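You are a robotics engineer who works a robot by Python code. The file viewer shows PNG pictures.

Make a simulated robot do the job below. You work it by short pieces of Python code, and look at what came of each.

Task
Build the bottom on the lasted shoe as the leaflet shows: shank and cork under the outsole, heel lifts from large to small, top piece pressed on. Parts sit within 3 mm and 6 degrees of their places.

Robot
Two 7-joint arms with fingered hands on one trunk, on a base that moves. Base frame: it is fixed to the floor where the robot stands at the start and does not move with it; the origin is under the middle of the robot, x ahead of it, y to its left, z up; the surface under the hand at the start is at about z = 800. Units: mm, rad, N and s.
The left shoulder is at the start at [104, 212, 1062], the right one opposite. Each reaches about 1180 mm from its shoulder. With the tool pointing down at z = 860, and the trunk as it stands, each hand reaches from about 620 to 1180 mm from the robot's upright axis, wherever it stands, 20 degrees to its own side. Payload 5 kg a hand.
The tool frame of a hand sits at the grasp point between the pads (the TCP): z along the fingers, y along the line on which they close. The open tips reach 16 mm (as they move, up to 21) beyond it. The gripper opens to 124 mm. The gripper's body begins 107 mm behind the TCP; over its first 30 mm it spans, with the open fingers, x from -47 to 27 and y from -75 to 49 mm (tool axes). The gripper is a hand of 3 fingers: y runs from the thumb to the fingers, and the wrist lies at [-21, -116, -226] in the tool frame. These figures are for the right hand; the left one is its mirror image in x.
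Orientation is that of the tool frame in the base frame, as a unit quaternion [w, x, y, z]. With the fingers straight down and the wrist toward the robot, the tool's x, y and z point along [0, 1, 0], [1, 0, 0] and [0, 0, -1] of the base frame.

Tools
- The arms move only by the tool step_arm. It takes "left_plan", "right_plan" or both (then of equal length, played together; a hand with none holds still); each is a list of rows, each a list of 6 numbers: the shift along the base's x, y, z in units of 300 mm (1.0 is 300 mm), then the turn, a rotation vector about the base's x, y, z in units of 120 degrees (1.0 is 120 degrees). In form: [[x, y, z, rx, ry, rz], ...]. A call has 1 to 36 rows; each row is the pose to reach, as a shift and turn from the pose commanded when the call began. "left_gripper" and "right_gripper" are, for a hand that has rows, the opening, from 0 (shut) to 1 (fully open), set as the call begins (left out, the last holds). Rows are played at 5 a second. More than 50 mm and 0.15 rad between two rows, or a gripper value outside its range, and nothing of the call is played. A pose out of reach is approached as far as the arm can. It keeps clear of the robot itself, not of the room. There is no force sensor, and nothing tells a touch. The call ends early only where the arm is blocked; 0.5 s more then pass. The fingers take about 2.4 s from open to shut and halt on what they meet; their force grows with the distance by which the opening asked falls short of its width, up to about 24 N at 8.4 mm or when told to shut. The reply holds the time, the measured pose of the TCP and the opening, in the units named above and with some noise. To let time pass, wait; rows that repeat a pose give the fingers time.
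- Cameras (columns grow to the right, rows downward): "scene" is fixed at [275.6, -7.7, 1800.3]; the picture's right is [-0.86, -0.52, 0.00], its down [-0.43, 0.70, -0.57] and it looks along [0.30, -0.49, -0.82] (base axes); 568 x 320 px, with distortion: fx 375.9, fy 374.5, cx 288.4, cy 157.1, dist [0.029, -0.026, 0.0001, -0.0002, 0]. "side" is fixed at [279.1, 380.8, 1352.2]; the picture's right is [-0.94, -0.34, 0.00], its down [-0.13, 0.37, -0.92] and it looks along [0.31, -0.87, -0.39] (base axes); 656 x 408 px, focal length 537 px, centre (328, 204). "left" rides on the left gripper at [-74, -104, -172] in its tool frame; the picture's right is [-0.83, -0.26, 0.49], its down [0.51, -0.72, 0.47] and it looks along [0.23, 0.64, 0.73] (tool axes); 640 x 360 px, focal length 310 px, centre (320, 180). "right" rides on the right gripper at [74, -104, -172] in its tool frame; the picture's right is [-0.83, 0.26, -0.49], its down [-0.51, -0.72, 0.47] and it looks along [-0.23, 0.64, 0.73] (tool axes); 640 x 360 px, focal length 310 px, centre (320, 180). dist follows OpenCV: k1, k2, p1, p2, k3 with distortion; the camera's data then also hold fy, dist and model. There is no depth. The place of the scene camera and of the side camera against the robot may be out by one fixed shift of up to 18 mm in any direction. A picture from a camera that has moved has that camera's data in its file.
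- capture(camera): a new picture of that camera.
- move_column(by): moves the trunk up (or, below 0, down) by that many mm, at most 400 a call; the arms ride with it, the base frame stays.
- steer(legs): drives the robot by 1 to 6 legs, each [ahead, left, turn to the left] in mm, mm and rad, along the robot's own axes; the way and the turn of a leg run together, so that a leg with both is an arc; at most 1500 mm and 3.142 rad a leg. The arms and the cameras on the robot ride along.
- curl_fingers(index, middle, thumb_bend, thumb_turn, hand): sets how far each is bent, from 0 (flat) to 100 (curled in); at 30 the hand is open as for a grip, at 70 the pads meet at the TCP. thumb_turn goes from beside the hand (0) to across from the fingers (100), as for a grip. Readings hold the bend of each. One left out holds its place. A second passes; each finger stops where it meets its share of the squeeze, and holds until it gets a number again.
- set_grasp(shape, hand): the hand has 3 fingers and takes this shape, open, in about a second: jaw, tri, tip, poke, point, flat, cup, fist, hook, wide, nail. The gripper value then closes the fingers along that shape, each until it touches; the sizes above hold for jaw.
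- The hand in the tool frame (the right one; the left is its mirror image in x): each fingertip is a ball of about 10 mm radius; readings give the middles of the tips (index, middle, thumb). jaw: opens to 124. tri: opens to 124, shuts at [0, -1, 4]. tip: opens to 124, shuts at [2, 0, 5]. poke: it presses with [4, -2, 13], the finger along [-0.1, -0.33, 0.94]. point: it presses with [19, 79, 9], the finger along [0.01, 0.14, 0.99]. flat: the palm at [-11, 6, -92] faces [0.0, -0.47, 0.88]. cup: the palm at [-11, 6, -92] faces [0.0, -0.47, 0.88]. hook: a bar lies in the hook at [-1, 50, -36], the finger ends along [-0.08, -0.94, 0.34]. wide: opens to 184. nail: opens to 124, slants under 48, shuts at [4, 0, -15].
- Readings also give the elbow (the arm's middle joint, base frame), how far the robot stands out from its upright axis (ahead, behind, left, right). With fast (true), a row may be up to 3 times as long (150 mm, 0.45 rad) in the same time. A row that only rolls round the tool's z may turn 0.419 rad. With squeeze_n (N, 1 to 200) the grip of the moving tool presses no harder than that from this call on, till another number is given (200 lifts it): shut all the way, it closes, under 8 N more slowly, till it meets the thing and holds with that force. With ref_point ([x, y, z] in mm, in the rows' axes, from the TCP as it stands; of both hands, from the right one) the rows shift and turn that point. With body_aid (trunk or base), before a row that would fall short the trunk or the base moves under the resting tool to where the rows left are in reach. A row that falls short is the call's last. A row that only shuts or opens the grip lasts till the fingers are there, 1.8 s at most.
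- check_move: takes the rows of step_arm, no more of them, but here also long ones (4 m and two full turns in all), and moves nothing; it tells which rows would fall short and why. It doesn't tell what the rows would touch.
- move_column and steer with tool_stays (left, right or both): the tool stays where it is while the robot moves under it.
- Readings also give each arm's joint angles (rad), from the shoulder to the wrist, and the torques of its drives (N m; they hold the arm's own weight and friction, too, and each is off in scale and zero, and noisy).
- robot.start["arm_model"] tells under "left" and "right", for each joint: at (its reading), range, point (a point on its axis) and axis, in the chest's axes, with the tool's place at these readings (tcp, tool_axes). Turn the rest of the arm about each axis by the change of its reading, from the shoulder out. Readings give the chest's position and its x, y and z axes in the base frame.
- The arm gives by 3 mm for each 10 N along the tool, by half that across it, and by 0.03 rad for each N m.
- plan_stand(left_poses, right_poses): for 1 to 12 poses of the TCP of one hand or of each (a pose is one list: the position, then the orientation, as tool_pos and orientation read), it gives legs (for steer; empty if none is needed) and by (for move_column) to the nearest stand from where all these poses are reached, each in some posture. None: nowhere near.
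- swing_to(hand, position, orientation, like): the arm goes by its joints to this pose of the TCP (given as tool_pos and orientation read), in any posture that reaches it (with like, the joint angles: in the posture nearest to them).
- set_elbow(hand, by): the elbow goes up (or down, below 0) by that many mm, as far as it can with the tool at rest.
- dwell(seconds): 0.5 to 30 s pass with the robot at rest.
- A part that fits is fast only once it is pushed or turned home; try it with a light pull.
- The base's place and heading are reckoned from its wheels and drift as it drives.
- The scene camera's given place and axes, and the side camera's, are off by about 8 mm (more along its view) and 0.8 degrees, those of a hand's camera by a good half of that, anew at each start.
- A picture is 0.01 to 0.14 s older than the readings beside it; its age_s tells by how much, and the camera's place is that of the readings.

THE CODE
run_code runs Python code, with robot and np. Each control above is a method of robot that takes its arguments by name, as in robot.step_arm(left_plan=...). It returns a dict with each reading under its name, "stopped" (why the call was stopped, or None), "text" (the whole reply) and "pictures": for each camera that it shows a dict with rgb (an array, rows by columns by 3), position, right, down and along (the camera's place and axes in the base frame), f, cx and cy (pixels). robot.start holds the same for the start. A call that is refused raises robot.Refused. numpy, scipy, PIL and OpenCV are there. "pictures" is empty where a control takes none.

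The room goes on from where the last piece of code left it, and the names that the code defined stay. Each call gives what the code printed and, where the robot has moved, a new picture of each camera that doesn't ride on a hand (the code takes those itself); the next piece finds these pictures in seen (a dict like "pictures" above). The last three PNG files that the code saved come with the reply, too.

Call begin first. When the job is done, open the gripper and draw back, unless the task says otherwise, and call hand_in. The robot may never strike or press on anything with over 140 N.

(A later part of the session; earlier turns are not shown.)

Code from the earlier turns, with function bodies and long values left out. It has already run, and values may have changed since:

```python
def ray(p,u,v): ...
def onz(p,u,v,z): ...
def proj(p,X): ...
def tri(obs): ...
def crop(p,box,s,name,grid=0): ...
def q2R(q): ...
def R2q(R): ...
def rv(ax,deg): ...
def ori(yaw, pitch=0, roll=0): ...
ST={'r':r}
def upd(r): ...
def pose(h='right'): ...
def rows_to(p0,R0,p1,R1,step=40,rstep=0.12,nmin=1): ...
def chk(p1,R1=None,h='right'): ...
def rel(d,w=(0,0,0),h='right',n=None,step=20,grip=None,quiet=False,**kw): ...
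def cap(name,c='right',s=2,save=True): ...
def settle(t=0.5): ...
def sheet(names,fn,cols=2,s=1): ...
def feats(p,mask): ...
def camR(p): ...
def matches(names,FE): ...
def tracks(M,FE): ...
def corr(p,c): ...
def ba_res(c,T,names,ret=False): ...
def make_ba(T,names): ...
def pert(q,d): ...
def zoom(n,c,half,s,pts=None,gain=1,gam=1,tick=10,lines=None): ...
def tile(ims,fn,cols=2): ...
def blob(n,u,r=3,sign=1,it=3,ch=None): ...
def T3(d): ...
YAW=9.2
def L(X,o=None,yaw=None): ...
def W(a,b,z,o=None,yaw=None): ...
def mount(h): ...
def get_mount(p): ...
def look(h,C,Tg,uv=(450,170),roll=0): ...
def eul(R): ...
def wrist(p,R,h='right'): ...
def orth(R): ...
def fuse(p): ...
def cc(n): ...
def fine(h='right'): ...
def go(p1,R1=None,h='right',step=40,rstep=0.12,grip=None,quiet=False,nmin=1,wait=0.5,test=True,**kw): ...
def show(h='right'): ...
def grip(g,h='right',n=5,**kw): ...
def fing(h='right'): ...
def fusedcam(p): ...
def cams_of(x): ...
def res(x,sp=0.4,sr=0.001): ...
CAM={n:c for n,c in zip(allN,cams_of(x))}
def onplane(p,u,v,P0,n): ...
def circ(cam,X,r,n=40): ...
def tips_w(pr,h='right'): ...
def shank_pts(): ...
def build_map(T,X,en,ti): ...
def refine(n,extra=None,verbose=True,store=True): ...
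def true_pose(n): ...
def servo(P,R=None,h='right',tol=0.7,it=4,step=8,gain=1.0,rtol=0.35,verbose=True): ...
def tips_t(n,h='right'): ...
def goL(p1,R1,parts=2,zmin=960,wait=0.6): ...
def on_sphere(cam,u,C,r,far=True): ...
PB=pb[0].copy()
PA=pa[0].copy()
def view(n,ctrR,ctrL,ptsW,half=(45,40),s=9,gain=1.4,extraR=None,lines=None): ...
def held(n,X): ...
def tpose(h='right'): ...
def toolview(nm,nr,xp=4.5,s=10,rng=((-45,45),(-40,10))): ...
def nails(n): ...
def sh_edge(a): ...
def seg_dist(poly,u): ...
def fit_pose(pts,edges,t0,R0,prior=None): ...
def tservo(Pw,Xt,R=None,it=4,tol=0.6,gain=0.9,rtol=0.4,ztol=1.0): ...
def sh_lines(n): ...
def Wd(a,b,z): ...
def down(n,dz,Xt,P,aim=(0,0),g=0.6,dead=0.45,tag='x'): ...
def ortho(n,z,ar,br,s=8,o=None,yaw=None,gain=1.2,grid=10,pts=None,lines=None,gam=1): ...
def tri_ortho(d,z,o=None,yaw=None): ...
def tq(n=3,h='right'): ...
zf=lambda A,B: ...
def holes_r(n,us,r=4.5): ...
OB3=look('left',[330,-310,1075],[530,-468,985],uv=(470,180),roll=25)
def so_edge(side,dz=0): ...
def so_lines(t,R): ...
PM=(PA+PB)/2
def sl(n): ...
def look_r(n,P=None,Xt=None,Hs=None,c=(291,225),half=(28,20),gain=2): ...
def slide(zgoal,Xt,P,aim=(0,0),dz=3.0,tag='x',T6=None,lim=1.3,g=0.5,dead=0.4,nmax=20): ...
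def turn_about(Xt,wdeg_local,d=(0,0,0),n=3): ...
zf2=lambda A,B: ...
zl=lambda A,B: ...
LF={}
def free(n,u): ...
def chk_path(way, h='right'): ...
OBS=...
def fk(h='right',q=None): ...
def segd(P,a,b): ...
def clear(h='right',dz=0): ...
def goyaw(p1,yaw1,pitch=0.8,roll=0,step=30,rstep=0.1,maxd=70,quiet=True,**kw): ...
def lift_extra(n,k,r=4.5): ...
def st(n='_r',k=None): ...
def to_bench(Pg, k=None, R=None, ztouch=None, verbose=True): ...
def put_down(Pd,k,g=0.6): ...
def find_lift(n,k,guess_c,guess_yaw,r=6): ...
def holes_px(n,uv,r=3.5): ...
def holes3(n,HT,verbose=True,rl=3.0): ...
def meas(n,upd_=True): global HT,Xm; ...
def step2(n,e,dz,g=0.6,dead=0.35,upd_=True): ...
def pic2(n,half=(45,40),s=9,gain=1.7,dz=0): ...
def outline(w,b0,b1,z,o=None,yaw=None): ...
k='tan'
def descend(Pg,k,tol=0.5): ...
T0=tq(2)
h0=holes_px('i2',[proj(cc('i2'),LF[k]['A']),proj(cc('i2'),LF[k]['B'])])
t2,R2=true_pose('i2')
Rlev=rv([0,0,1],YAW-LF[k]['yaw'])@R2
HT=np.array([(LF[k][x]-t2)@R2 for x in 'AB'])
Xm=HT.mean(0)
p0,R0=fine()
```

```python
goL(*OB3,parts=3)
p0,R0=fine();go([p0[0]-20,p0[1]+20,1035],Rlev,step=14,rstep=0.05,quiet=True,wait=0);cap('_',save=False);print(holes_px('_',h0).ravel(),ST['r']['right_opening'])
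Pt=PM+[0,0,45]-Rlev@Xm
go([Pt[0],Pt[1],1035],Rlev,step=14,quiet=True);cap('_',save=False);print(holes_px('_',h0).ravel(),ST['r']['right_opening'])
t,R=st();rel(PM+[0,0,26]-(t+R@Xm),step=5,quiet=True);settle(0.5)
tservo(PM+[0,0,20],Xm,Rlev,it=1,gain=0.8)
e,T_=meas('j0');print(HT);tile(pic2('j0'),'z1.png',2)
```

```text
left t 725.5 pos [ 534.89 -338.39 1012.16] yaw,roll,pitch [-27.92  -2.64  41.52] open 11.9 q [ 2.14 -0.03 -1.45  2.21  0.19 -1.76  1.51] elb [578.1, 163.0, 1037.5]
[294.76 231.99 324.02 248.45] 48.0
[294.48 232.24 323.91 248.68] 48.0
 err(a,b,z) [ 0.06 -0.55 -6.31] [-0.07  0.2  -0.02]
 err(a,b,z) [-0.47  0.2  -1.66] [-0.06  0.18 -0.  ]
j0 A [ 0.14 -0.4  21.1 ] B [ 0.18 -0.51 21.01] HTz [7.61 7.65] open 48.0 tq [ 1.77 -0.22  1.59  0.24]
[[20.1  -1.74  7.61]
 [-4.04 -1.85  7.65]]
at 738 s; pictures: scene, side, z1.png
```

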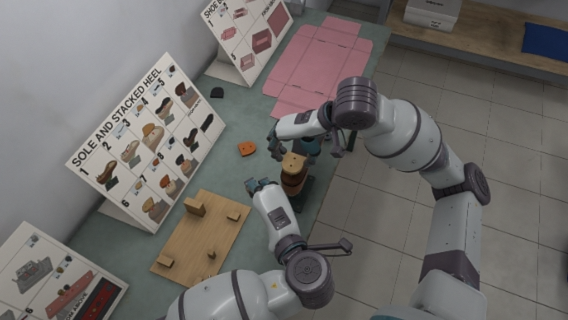

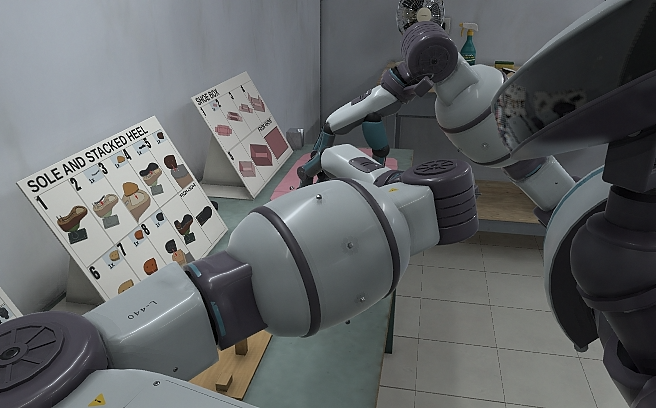

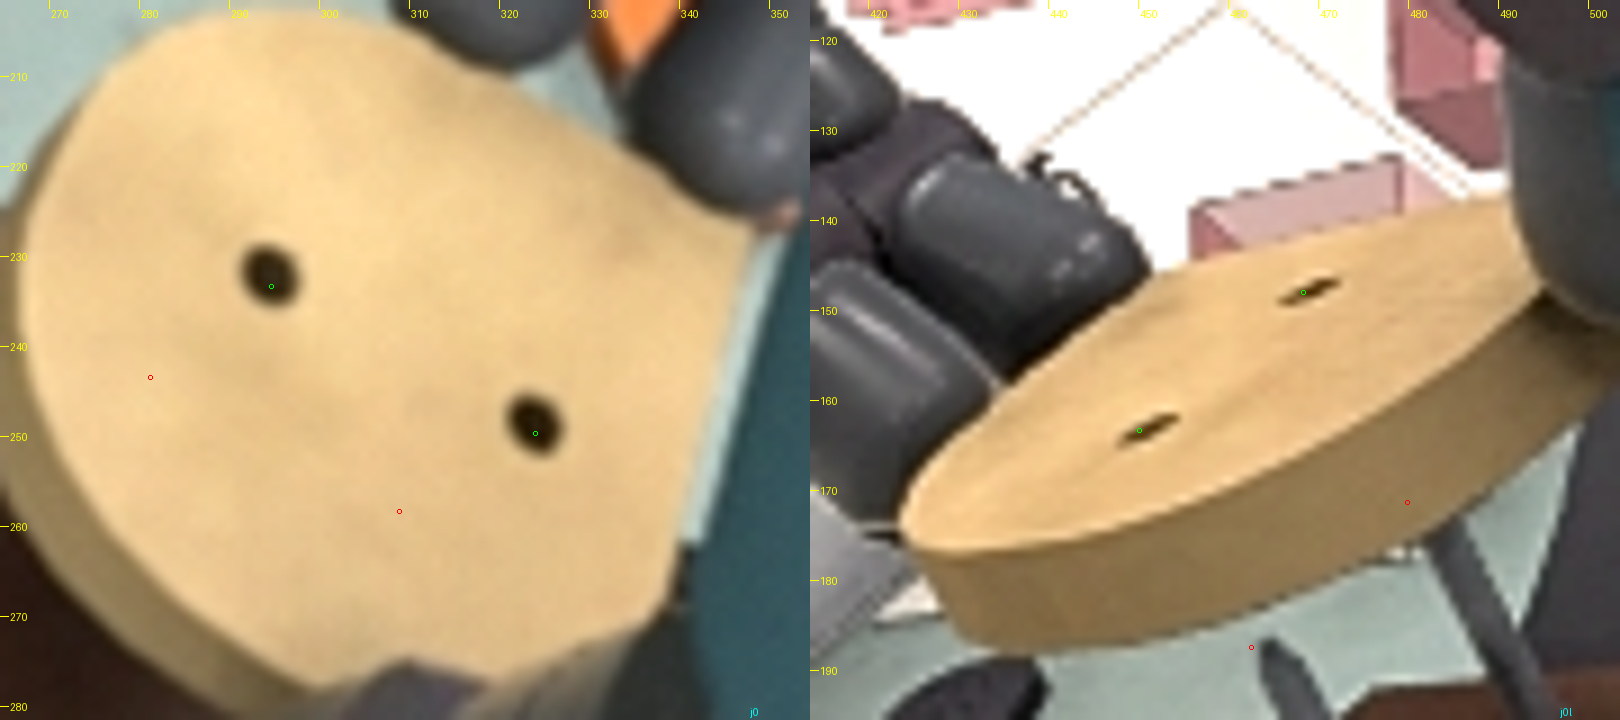

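```python
show();print(clear(dz=-40))
refine('j0');refine('j0l');holes3('j0',HT)
ims=[zoom('j0l',proj(cc('j0l'),PM+[0,0,0]),(50,50),9,lines=[proj(cc('j0l'),[P+[0,0,30],P-[0,0,28]]) for P in (PA,PB)],gain=1.6),zoom('g0l',proj(cc('g0l'),PM+[0,0,0]),(50,50),9,lines=[proj(cc('g0l'),[P+[0,0,30],P-[0,0,28]]) for P in (PA,PB)],gain=1.6)];tile(ims,'z1.png',2)
```

```text
right t 737.5 pos [ 532.98 -472.96 1008.62] yaw,roll,pitch [ 9.43 -0.25  0.96] open 48.0 q [ 0.7   1.21  0.64  2.24  1.43 -1.72  0.32] elb [139.5, -668.4, 923.3]
{'upper': (304, 'last'), 'fore': (144, 'last'), 'wrist': (130, 'last'), 'hand': (36, 'last'), 'cam': (173, 'last')}
j0 n 214 d [-0.64 -0.45  0.2 ] [-0.    0.02  0.03] res 0.41 -> 0.34
j0l n 67 d [-0.37  0.04 -0.09] [0.   0.02 0.03] res 0.47 -> 0.36
[294.49 232.21] [451.32 163.15] (array([ 527.42, -453.82, 1001.07]), [0.8, 0.8])
[323.89 248.65] [469.31 147.81] (array([ 531.28, -477.65, 1001.13]), [0.7, 0.7])
A-PA [ 0.14 -0.4  21.1 ] B-PB [ 0.18 -0.51 21.01] dist 24.136892756797128
at 738 s; pictures: z1.png
```

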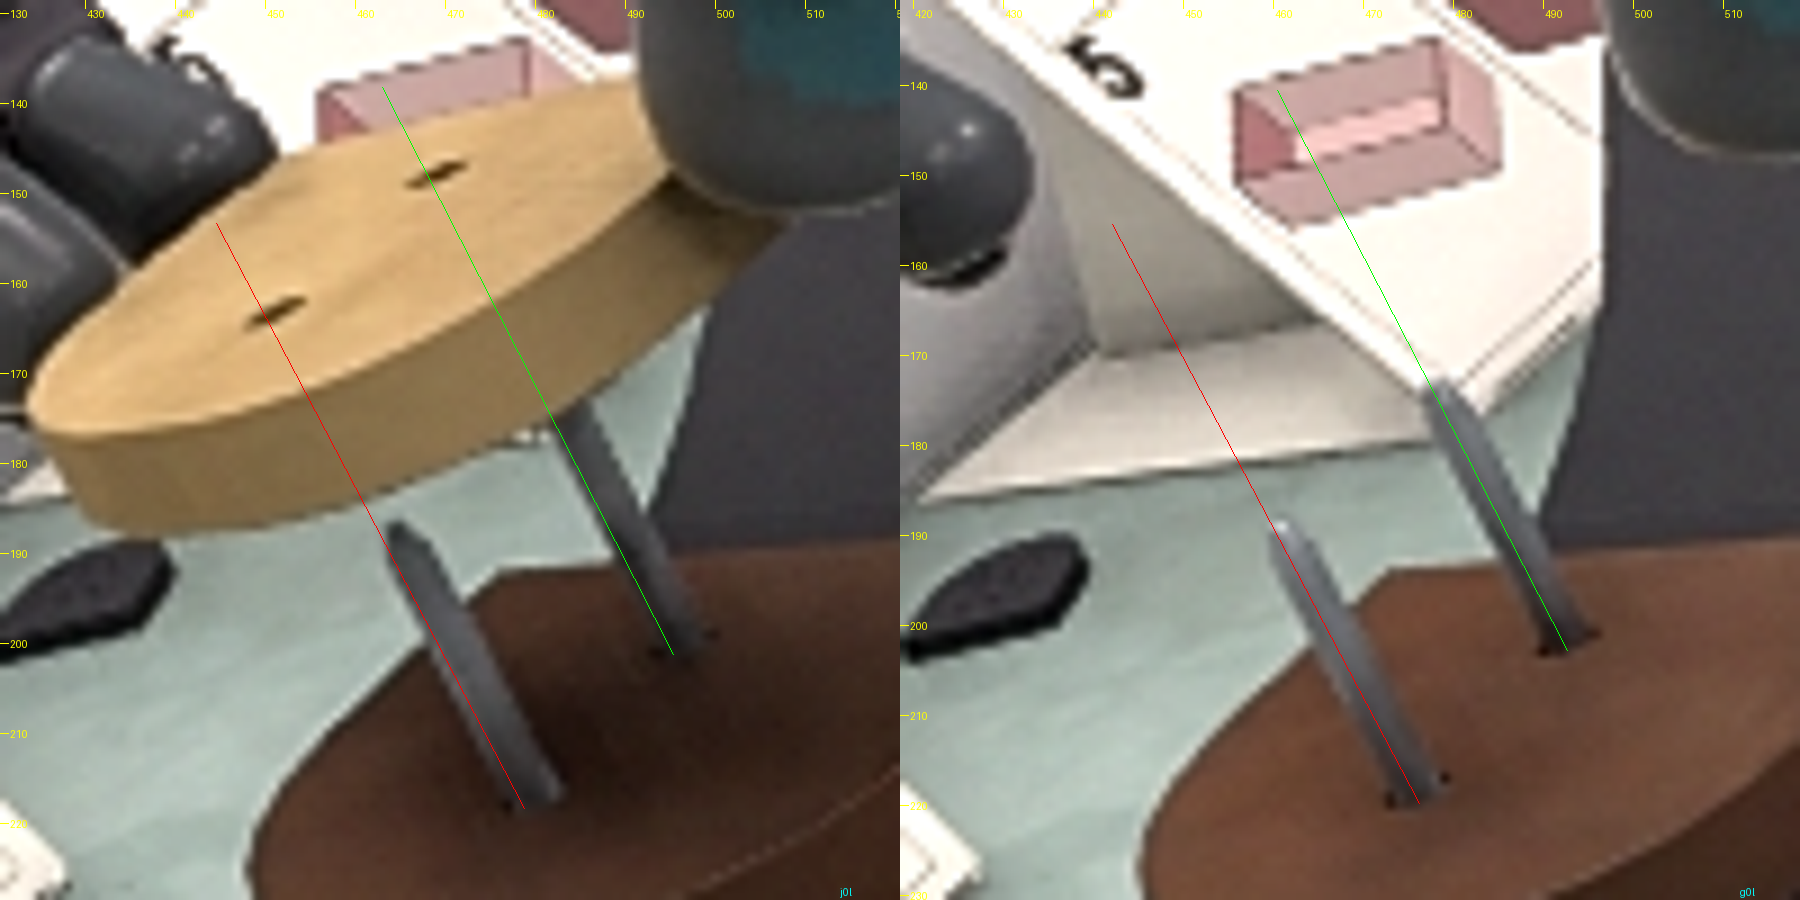

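```python
PA_old,PB_old=PA.copy(),PB.copy()
PA=PA+Wd(0.3,-0.7,0);PB=PB+Wd(0.3,-0.7,0);PM=(PA+PB)/2
DCX=1.0
def meas(n,upd_=True):
    global HT,Xm
    cap(n,save=False);cap(n+'l','left',save=False);refine(n,verbose=False);refine(n+'l',verbose=False);CAM[n+'l']=dict(CAM[n+'l']);CAM[n+'l']['cx']+=DCX
    if upd_: HT=holes3(n,HT,False);Xm=HT.mean(0)
    Pw=held(n,HT);eA=L(Pw[0])-L(PA);eB=L(Pw[1])-L(PB);tq_=np.array(ST['r']['right_joint torques'])
    print(n,'A',eA,'B',eB,'HTz',HT[:,2],'open',ST['r']['right_opening'],'tq',tq_[[3,4,5,6]]);return (eA+eB)/2,tq_
e,T_=meas('j1');holes3('j1',HT)
e,T_=step2('j2',e,5.0)
e,T_=step2('j3',e,max(0.5,e[2]-12.5))
e,T_=step2('j4',e,max(0.3,e[2]-11.3))
n='j4';tile([zoom(n+'l',proj(cc(n+'l'),PM+[0,0,0]),(50,50),9,lines=[proj(cc(n+'l'),[P+[0,0,30],P-[0,0,28]]) for P in (PA,PB)],gain=1.6)],'z1.png',1)
```

```text
j1 A [-0.08  0.64 21.51] B [-0.06  0.59 21.46] HTz [7.22 7.22] open 48.0 tq [ 1.77 -0.22  1.59  0.24]
[294.49 232.21] [451.33 163.15] (array([ 527.44, -453.48, 1001.47]), [0.42, 0.42])
[323.9  248.66] [469.31 147.81] (array([ 531.28, -477.24, 1001.58]), [0.31, 0.31])
A-PA [-0.08  0.64 21.51] B-PB [-0.06  0.59 21.46] dist 24.075793309194406
j2 A [ 0.7   0.43 16.19] B [ 0.6   0.2  16.18] HTz [8.31 8.26] open 48.0 tq [ 0.26 -0.18  1.69  0.1 ]
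j3 A [-0.79 -0.41 12.64] B [-0.85 -0.59 12.61] HTz [7.94 7.91] open 48.0 tq [ 0.   -0.17  1.52  0.28]
j4 A [-0.4   0.45 11.88] B [-0.53  0.42 11.94] HTz [7.2  7.08] open 48.0 tq [ 0.54 -0.2   1.64 -0.05]
at 741 s; pictures: scene, side, z1.png
```

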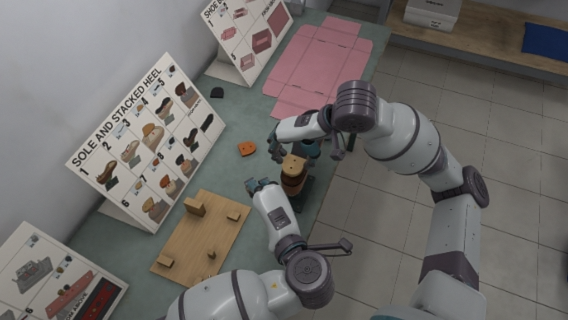

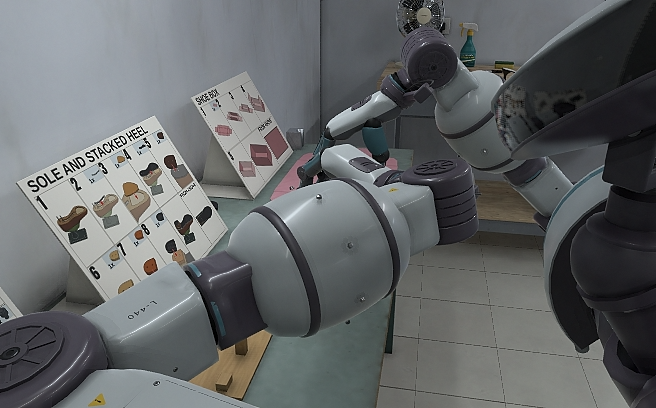

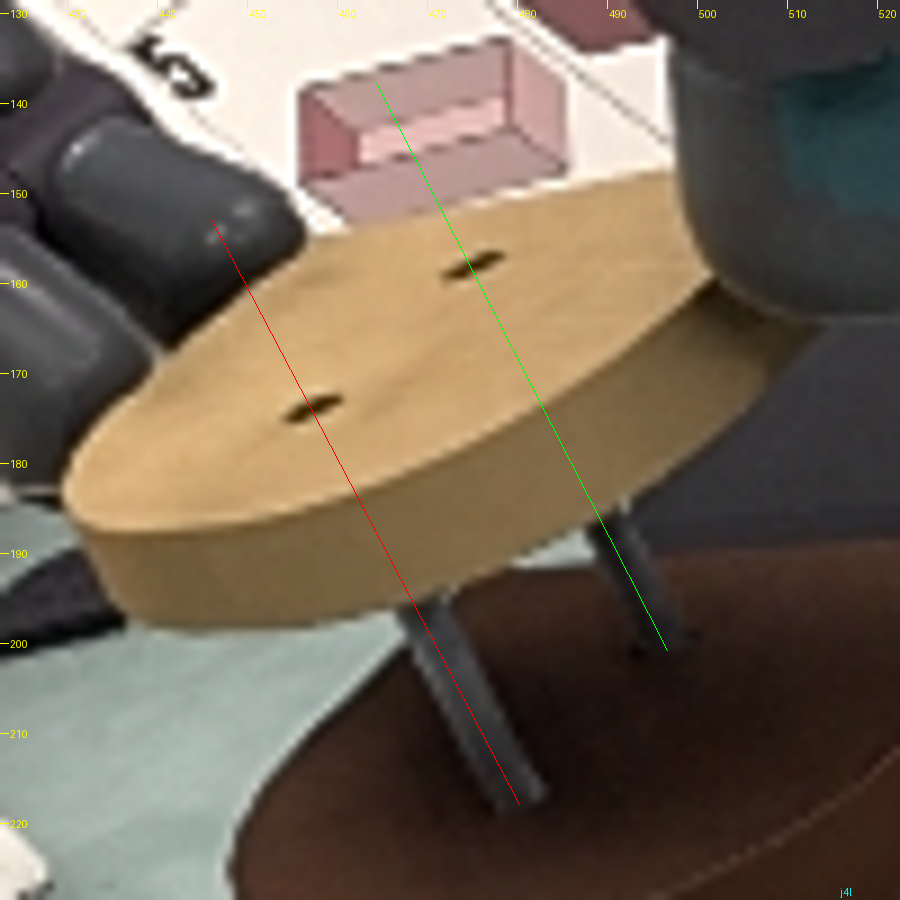

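```python
for i in range(5,9):
    e,T_=step2('j%d'%i,e,2.0)
    if T_[5]<0.7: break
tile(pic2('j%d'%i,gain=1.2),'z1.png',2)
```

```text
j5 A [0.43 0.03 9.74] B [ 0.32 -0.14  9.75] HTz [7.92 7.84] open 48.0 tq [ 1.64 -0.19  1.68  0.17]
j6 A [0.07 0.25 9.01] B [-0.07  0.1   9.04] HTz [7.76 7.68] open 48.0 tq [ 1.12 -0.13  1.55  0.24]
j7 A [-0.43  0.76  6.17] B [-0.47  0.71  6.5 ] HTz [7.55 7.17] open 48.0 tq [0.63 0.17 1.69 0.29]
j8 A [-0.54  0.58  4.08] B [-0.74  0.61  4.12] HTz [7.31 7.2 ] open 48.0 tq [ 1.35 -0.26  1.59  0.07]
at 746 s; pictures: scene, side, z1.png
```

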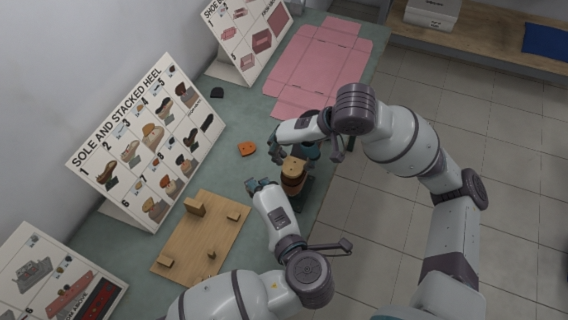

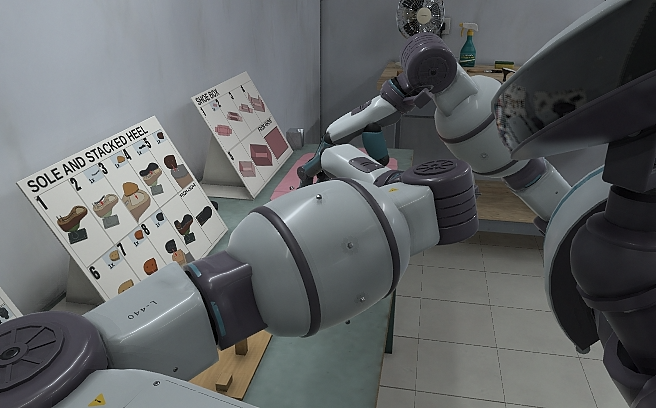

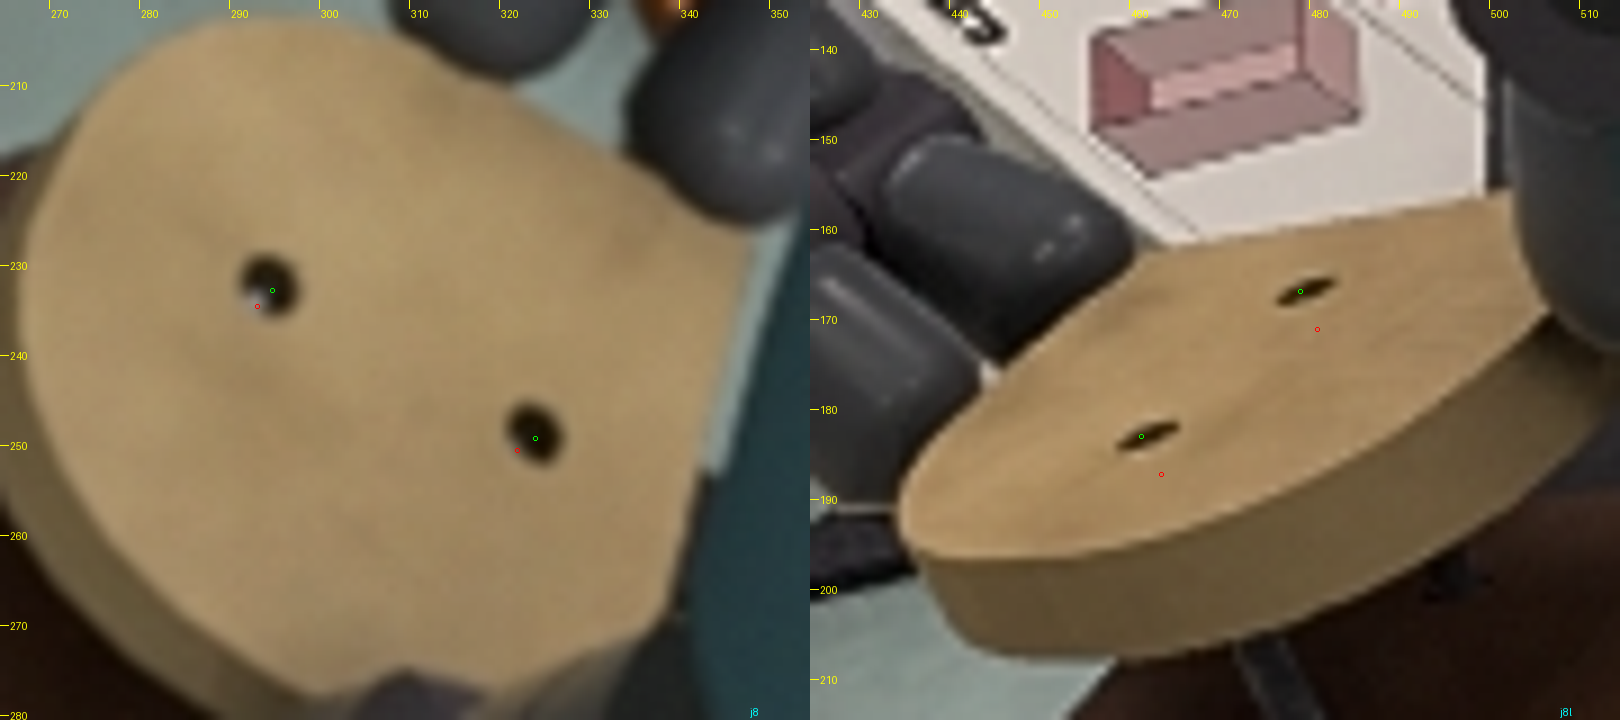

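```python
HT=np.mean([holes3(n,HT,False) for n in('j5','j6','j7')],0);Xm=HT.mean(0);print(HT)
o=slide(-18.6,Xm,PM,aim=(0.0,0.3),dz=3.0,tag='k',T6=1.6,lim=1.5)
meas('k_end',False);tile(pic2('k_end',half=(55,48),s=8,gain=1.3),'z1.png',2)
```

```text
[[20.35 -1.14  7.75]
 [-3.81 -1.38  7.56]]
k_0 [0.7  0.55 1.54] open 48.0 tq [1.28 0.2  1.84 0.22]
k_1 [ 0.76  0.47 -1.67] open 48.0 tq [ 0.5  -0.07  1.64  0.11]
k_2 [ 0.65  0.29 -5.45] open 48.0 tq [ 1.36 -0.1   1.64 -0.06]
k_3 [ 0.59  0.07 -8.72] open 48.0 tq [ 2.55 -0.17  1.53  0.18]
k_4 [  0.19   0.54 -11.94] open 46.6 tq [1.89 0.32 1.65 0.21]
k_5 [  0.33   0.3  -13.9 ] open 47.4 tq [ 1.08 -0.22  1.74  0.26]
k_6 [  0.71   0.13 -15.9 ] open 47.4 tq [ 1.77 -0.03  1.81  0.01]
k_7 [  0.08   0.35 -17.16] open 48.1 tq [1.69 0.33 0.5  0.07]
k_8 [ -0.58  -0.34 -17.12] open 48.2 tq [ 2.26  0.22 -0.12  0.11]
force
k_end A [ -0.39  -0.27 -17.33] B [ -0.46  -0.39 -17.19] HTz [7.75 7.56] open 48.2 tq [ 2.26  0.22 -0.12  0.11]
at 756 s; pictures: scene, side, z1.png
```

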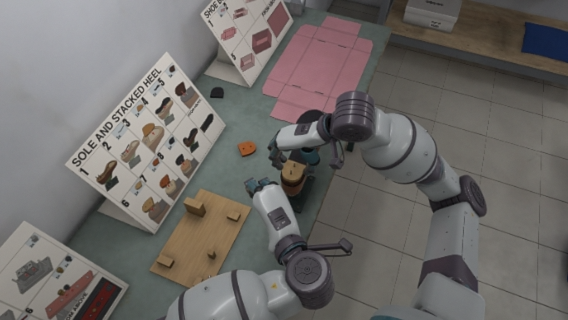

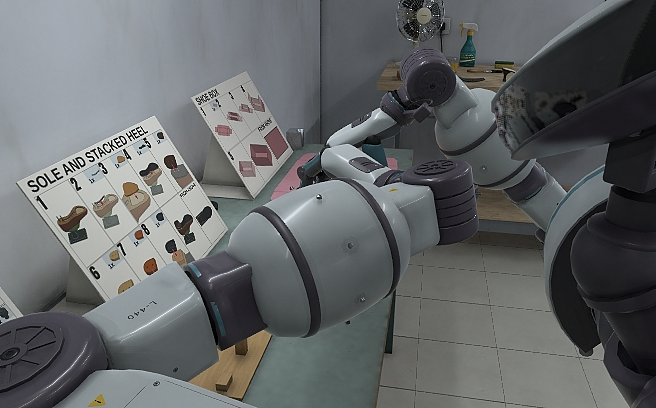

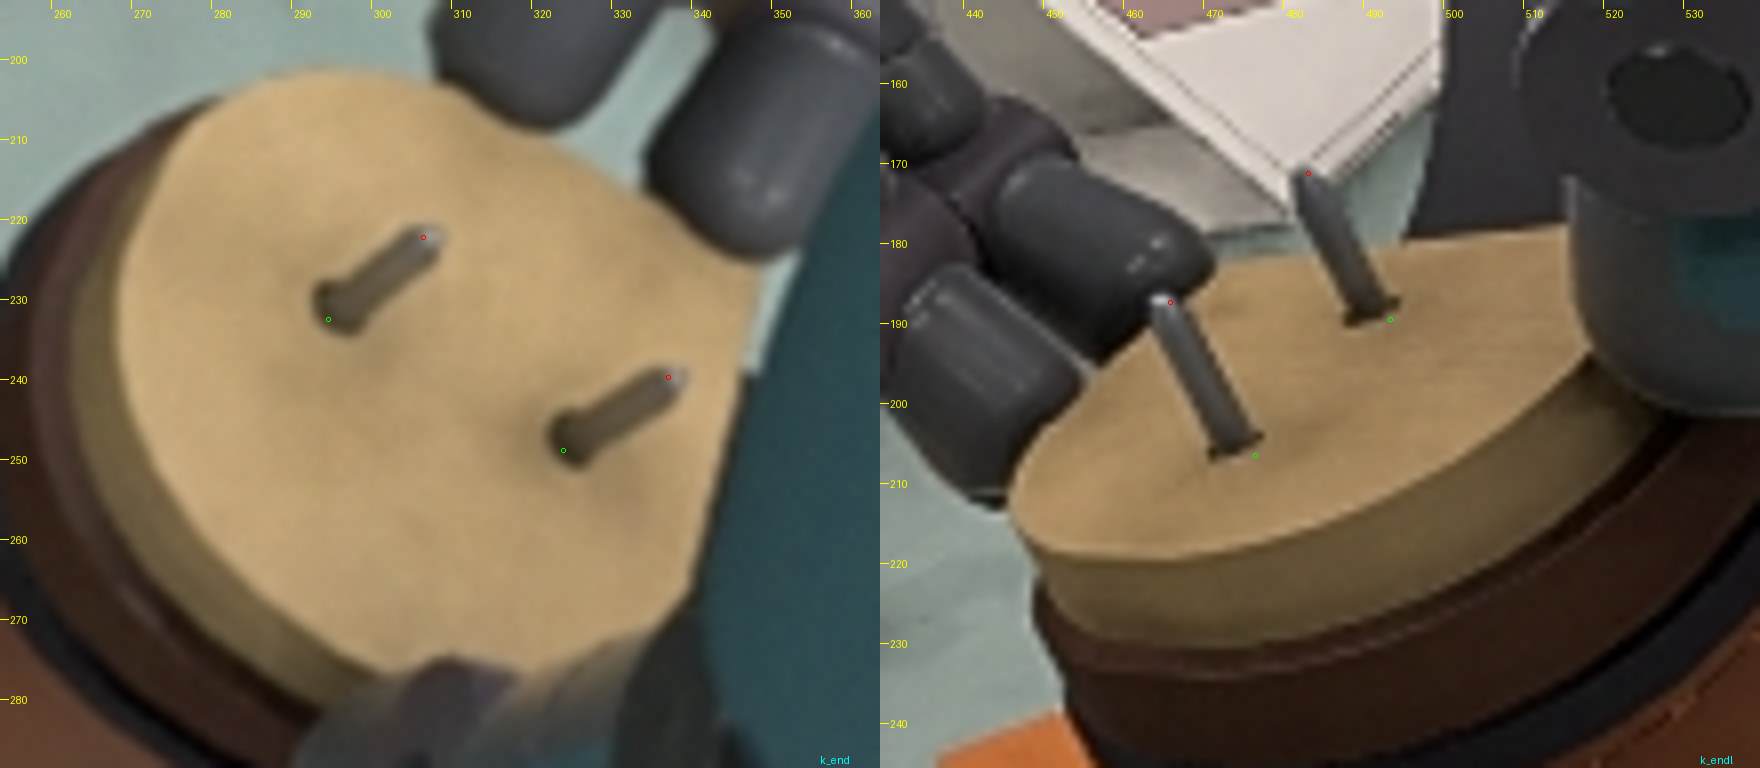

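```python
rel(Wd(0.7,0,2.0),quiet=True);settle(0.5)
grip(0.55,n=6,squeeze_n=200);settle(0.5);fing()
rel([0,0,10],step=5,quiet=True);rel([0,0,40],step=15,quiet=True);settle(0.5)
cap('g1');cap('g1l','left',save=False);refine('g1');refine('g1l')
ims=[zoom(m,proj(cc(m),PM+[0,0,-20]),(55,48),8,pts=[proj(cc(m),[PA,PB])],lines=[proj(cc(m),outline(27,-26.5,31,962)),proj(cc(m),outline(29,-28.5,33,952))],gain=1.4) for m in ('g1','g1l')];tile(ims,'z1.png',2);show()
```

```text
open 67.3 bend [48.0, 48.0, 48.0, 100.0] tips [[12.6, 43.8, 5.2], [-11.5, 43.9, 5.2], [-0.3, -45.1, 4.0]]
g1 n 225 d [ 0.22 -0.28 -0.13] [-0.07  0.01  0.09] res 0.37 -> 0.27
g1l n 73 d [-0.13  0.39  0.32] [-0.06 -0.05  0.03] res 0.75 -> 0.34
right t 762.0 pos [ 532.38 -473.63 1019.22] yaw,roll,pitch [ 9.41 -0.14  0.99] open 67.3 q [ 0.71  1.24  0.64  2.23  1.45 -1.71  0.33] elb [139.9, -670.1, 939.1]
at 762 s; pictures: scene, side, g1.png, z1.png
```

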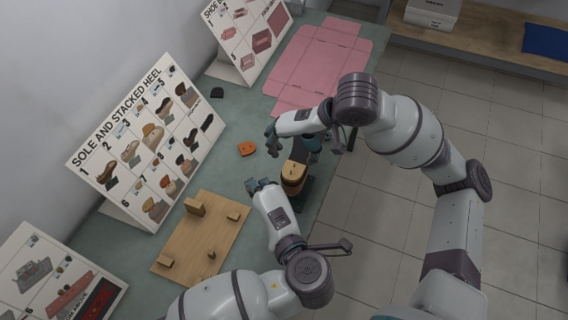

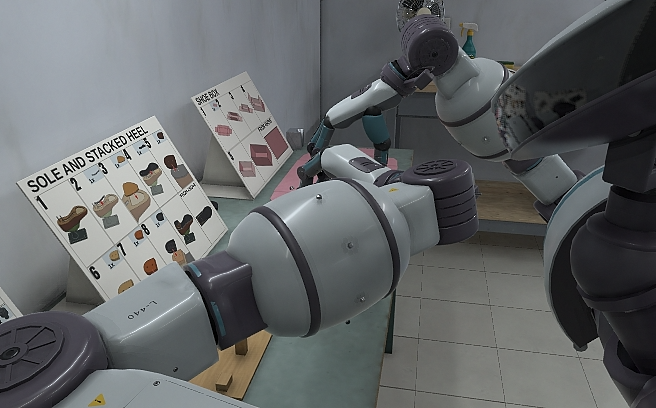

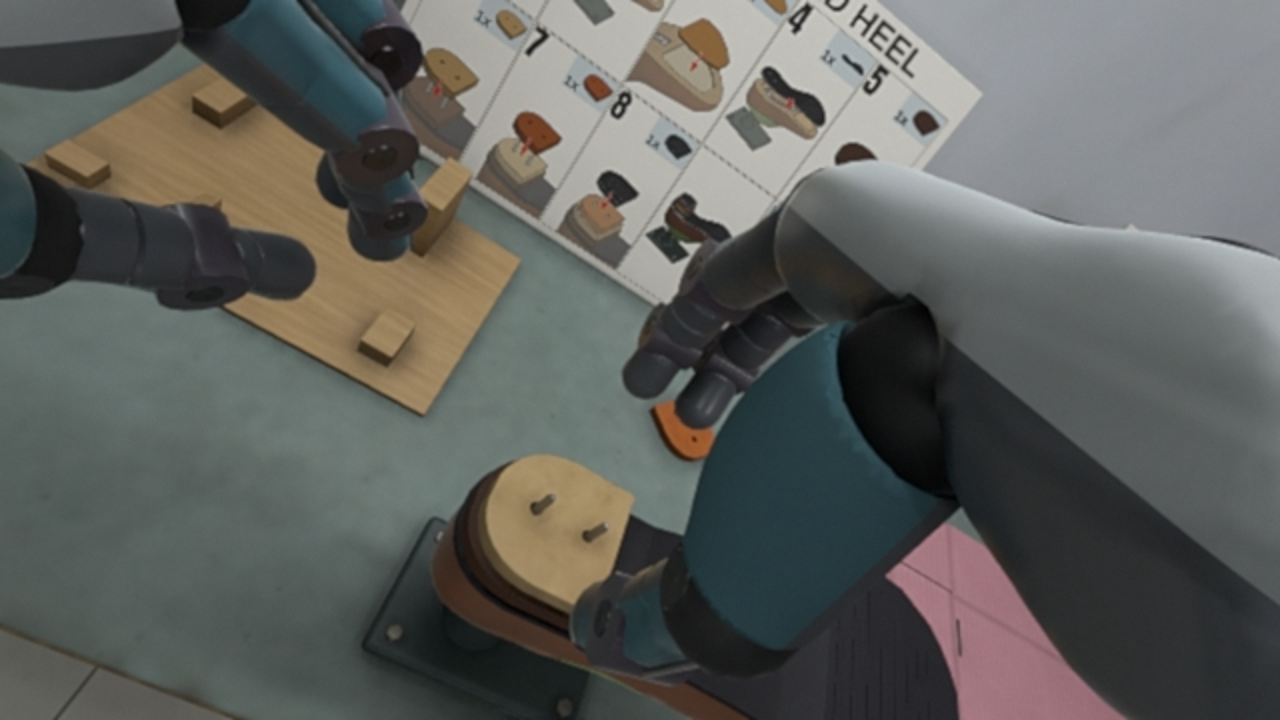

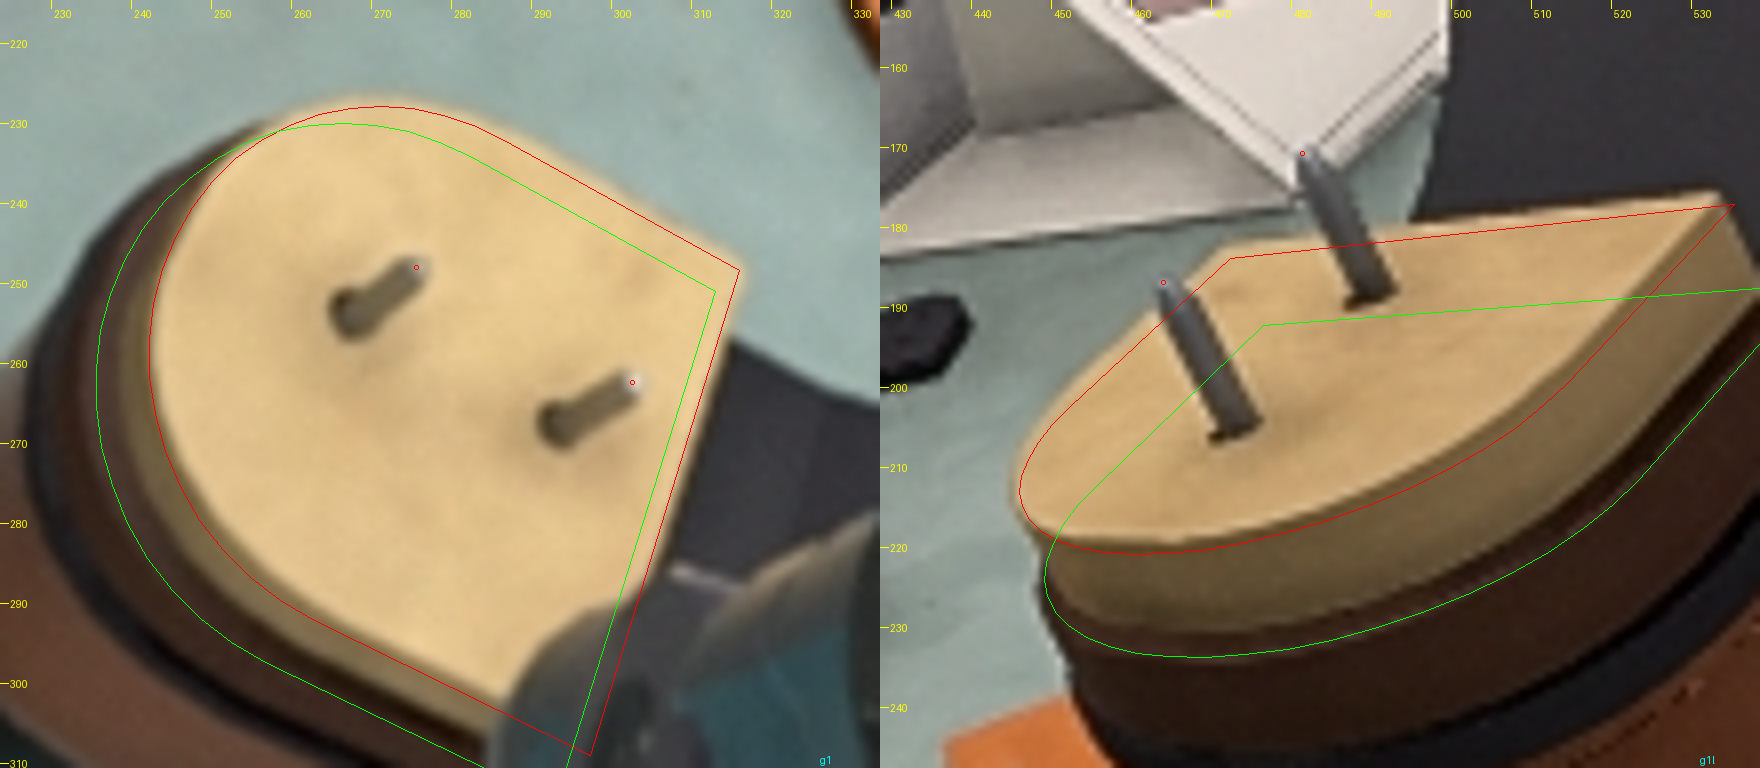

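```python
k='orange';yw=LF[k]['yaw']+360;LF[k]['yaw']=yw;print(LF[k])
def clear_at(p,R):
    p=np.array(p,float);wr=p+R@[-21,-116,-226]
    parts={'wrist':(wr,wr+[0,0,1],60),'hand':(wr,p+R@[0,20,-90],45),'cam':(p+R@[74,-104,-172],wr,25)}
    return {k:min((round(segd(P,a,b)-r_),o) for o,P in OBS.items()) for k,(a,b,r_) in parts.items()}
c=LF[k]['c']+[0,0,6]
for y in (53.8,30,0,-36.2,-60,-80): print(y,clear_at(c,ori(y,1)),clear_at([795,-635,816],ori(y,1)))
print(chk_path([([700,-520,1040],-20,1),(c+[0,0,100],-36,1),(c,-36,1),([795,-635,820],-80,1),([795,-635,820],-100,1),([795,-635,820],-112,1)]))
print(chk_path([([700,-520,1040],-20,1),(c+[0,0,100],-36,1),(c,-36,1),([795,-635,820],0,1),([795,-635,820],70,1),([795,-635,820],85,1),([795,-635,820],100,1)]))
print([j['range'] for j in robot.start['arm_model']['right']['joints']] if 'joints' in robot.start['arm_model']['right'] else robot.start['arm_model']['right'].keys())
```

```text
{'A': array([ 738.95, -558.89,  809.7 ]), 'B': array([ 753.11, -539.53,  809.7 ]), 'c': array([ 746.03, -549.21,  809.7 ]), 'yaw': np.float64(143.80951239591923)}
53.8 {'wrist': (57, 'last'), 'hand': (68, 'last'), 'cam': (4, 'last')} {'wrist': (129, 'last'), 'hand': (58, 'leaflet'), 'cam': (62, 'last')}
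30 {'wrist': (21, 'last'), 'hand': (35, 'last'), 'cam': (17, 'last')} {'wrist': (83, 'last'), 'hand': (56, 'leaflet'), 'cam': (44, 'last')}
0 {'wrist': (9, 'last'), 'hand': (22, 'last'), 'cam': (42, 'last')} {'wrist': (42, 'last'), 'hand': (57, 'last'), 'cam': (65, 'last')}
-36.2 {'wrist': (48, 'last'), 'hand': (58, 'last'), 'cam': (83, 'last')} {'wrist': (48, 'last'), 'hand': (63, 'last'), 'cam': (83, 'last')}
-60 {'wrist': (86, 'last'), 'hand': (89, 'last'), 'cam': (121, 'last')} {'wrist': (84, 'last'), 'hand': (73, 'leaflet'), 'cam': (101, 'leaflet')}
-80 {'wrist': (117, 'last'), 'hand': (97, 'leaflet'), 'cam': (95, 'leaflet')} {'wrist': (123, 'last'), 'hand': (78, 'leaflet'), 'cam': (65, 'leaflet')}
('every row is in reach', [0, 1, 2, 3, 3, 4, 5])
('every row is in reach', [0, 1, 2, 3, 4, 4, 5, 6])
dict_keys(['at', 'range', 'point', 'axis', 'slides', 'tcp', 'tool_axes'])
at 762 s; pictures: scene, side
```

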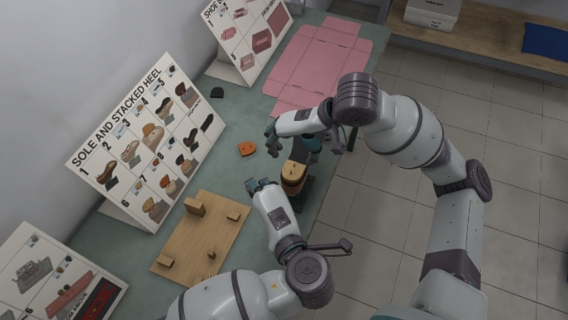

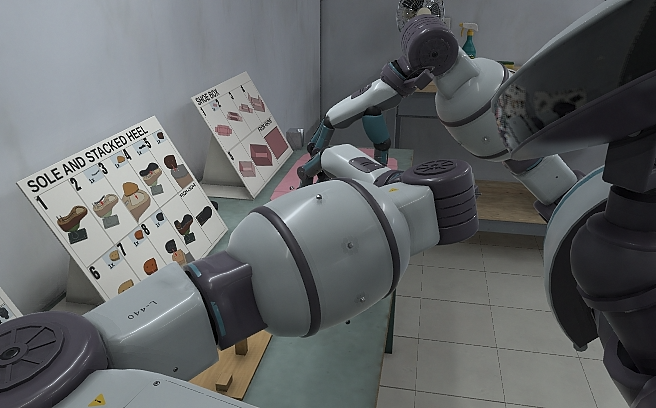

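```python
rel([0,0,25],step=12,quiet=True)
upd(robot.set_elbow(hand='right',by=260));settle(0.5);show()
hy=yw-180;Pg=W(0,-9,816.0,LF[k]['c'],yw)
goyaw([Pg[0],Pg[1],1045],hy,pitch=1.0,maxd=30);print(clear(),ST['r']['right_elbow'])
grip(0.53,n=2)
go(Pg+[0,0,120],step=25,quiet=True);print(clear(dz=-120),ST['r']['right_elbow'])
if clear(dz=-120)['fore'][0]<30: upd(robot.set_elbow(hand='right',by=80));settle(0.5);print(clear(dz=-120),ST['r']['right_elbow'])
cap('m0');show()
```

```text
right t 768.7 pos [ 531.79 -472.79 1043.77] yaw,roll,pitch [ 9.46 -0.21  1.01] open 67.6 q [-1.13  1.38  2.24  2.21  1.67 -1.29  0.34] elb [43.8, -684.9, 1106.8]
{'upper': (193, 'last'), 'fore': (122, 'last'), 'wrist': (204, 'last'), 'hand': (187, 'last'), 'cam': (271, 'last')} [275.0, -658.5, 1087.0]
{'upper': (212, 'last'), 'fore': (5, 'last'), 'wrist': (44, 'last'), 'hand': (66, 'last'), 'cam': (90, 'last')} [247.6, -669.7, 1070.7]
{'upper': (212, 'last'), 'fore': (6, 'last'), 'wrist': (45, 'last'), 'hand': (67, 'last'), 'cam': (92, 'last')} [247.6, -665.7, 1073.8]
right t 777.3 pos [ 753.83 -541.78  937.06] yaw,roll,pitch [-36.21  -0.23   1.05] open 66.3 q [-1.1   1.82  1.92  1.84  0.98 -1.48  1.11] elb [247.6, -665.7, 1073.8]
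at 777 s; pictures: scene, side, m0.png
```

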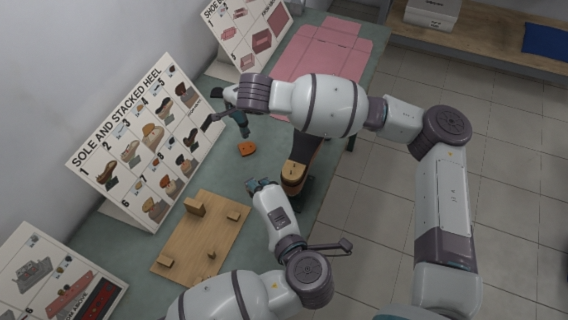

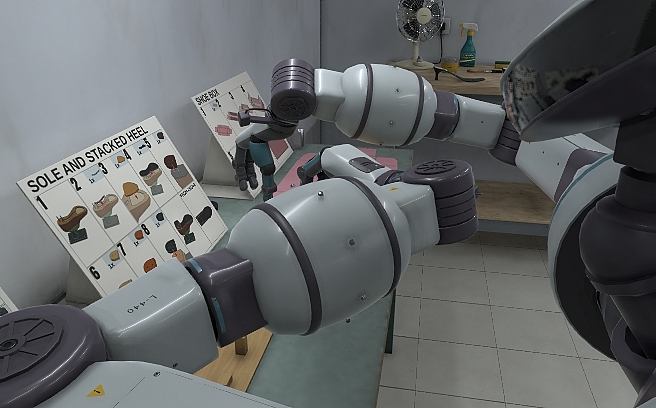

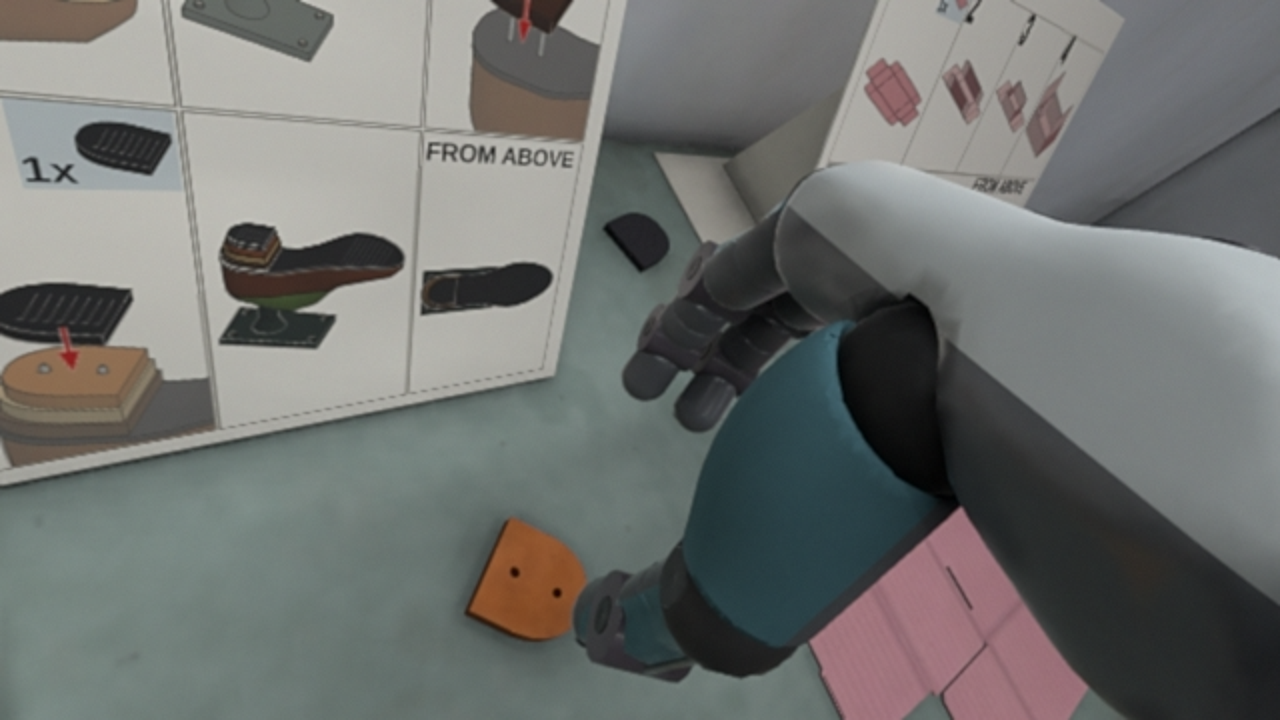

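```python
r=upd(robot.set_elbow(hand='right',by=80));print(r['text'][:600],r['stopped'])
print(np.array(robot.start['arm_model']['right']['range']))
print(ST['r']['right_elbow'],{k_:v for k_,v in ST['r'].items() if 'chest' in k_})
```

```text
time_s: 779.5
left_tool_pos: [534.8, -338.8, 1009.8]
left_orientation: [0.314, 0.796, 0.49, 0.164]
left_opening: 11.9
left_shape: jaw
left_bend: [66.0, 66.0, 66.0, 100.0]
left_fingertips: [[-8.7, 16.4, 4.8], [16.1, 15.2, 4.9], [0.3, -17.3, 3.2]]
left_joint angles: [2.122, -0.021, -1.478, 2.204, 0.173, -1.745, 1.525]
left_joint torques: [30.13, -5.42, 17.6, -2.92, -2.19, 0.46, 0.7]
left_elbow: [577.4, 164.8, 1046.5]
right_tool_pos: [752.7, -542.0, 935.5]
right_orientation: [0.01, 0.892, 0.451, 0.002]
right_opening: 66.3
right_shape: tri
right_bend: [48.0, 49.0, 49.0, 100.0]
right_fingertips: [[ None
[[-1.15  2.97]
 [-0.4   2.57]
 [-2.57  2.57]
 [ 0.03  2.51]
 [-2.86  2.86]
 [-2.01  2.01]
 [-3.    3.  ]]
[247.6, -665.7, 1073.8] {'chest position': [83.2, -1.1, 1094.9], 'chest axes': [[0.8062, 0.0, -0.5916], [0.0, 1.0, 0.0], [0.5916, 0.0, 0.8062]]}
at 780 s; pictures: scene, side
```

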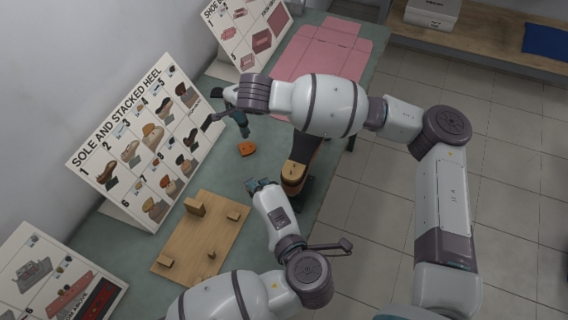

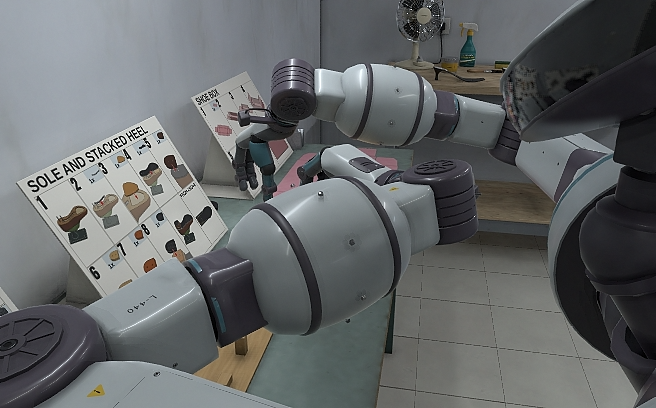

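```python
go([800,-640,1020],step=25);print(clear())
upd(robot.set_elbow(hand='right',by=200));settle(0.5);show();print(clear())
```

```text
right t 781.7 pos [ 798.62 -639.42 1020.58] yaw,roll,pitch [-36.37  -0.23   1.07] open 66.3 q [-0.94  1.88  1.92  1.52  1.05 -1.47  0.83] elb [276.6, -657.6, 1095.9]
{'upper': (192, 'last'), 'fore': (110, 'last'), 'wrist': (188, 'last'), 'hand': (163, 'leaflet'), 'cam': (245, 'last')}
right t 785.4 pos [ 798.57 -639.43 1020.51] yaw,roll,pitch [-36.38  -0.24   1.07] open 66.3 q [-0.94  1.88  1.92  1.52  1.05 -1.47  0.83] elb [276.6, -657.6, 1095.9]
{'upper': (192, 'last'), 'fore': (110, 'last'), 'wrist': (188, 'last'), 'hand': (163, 'leaflet'), 'cam': (245, 'last')}
at 785 s; pictures: scene, side
```

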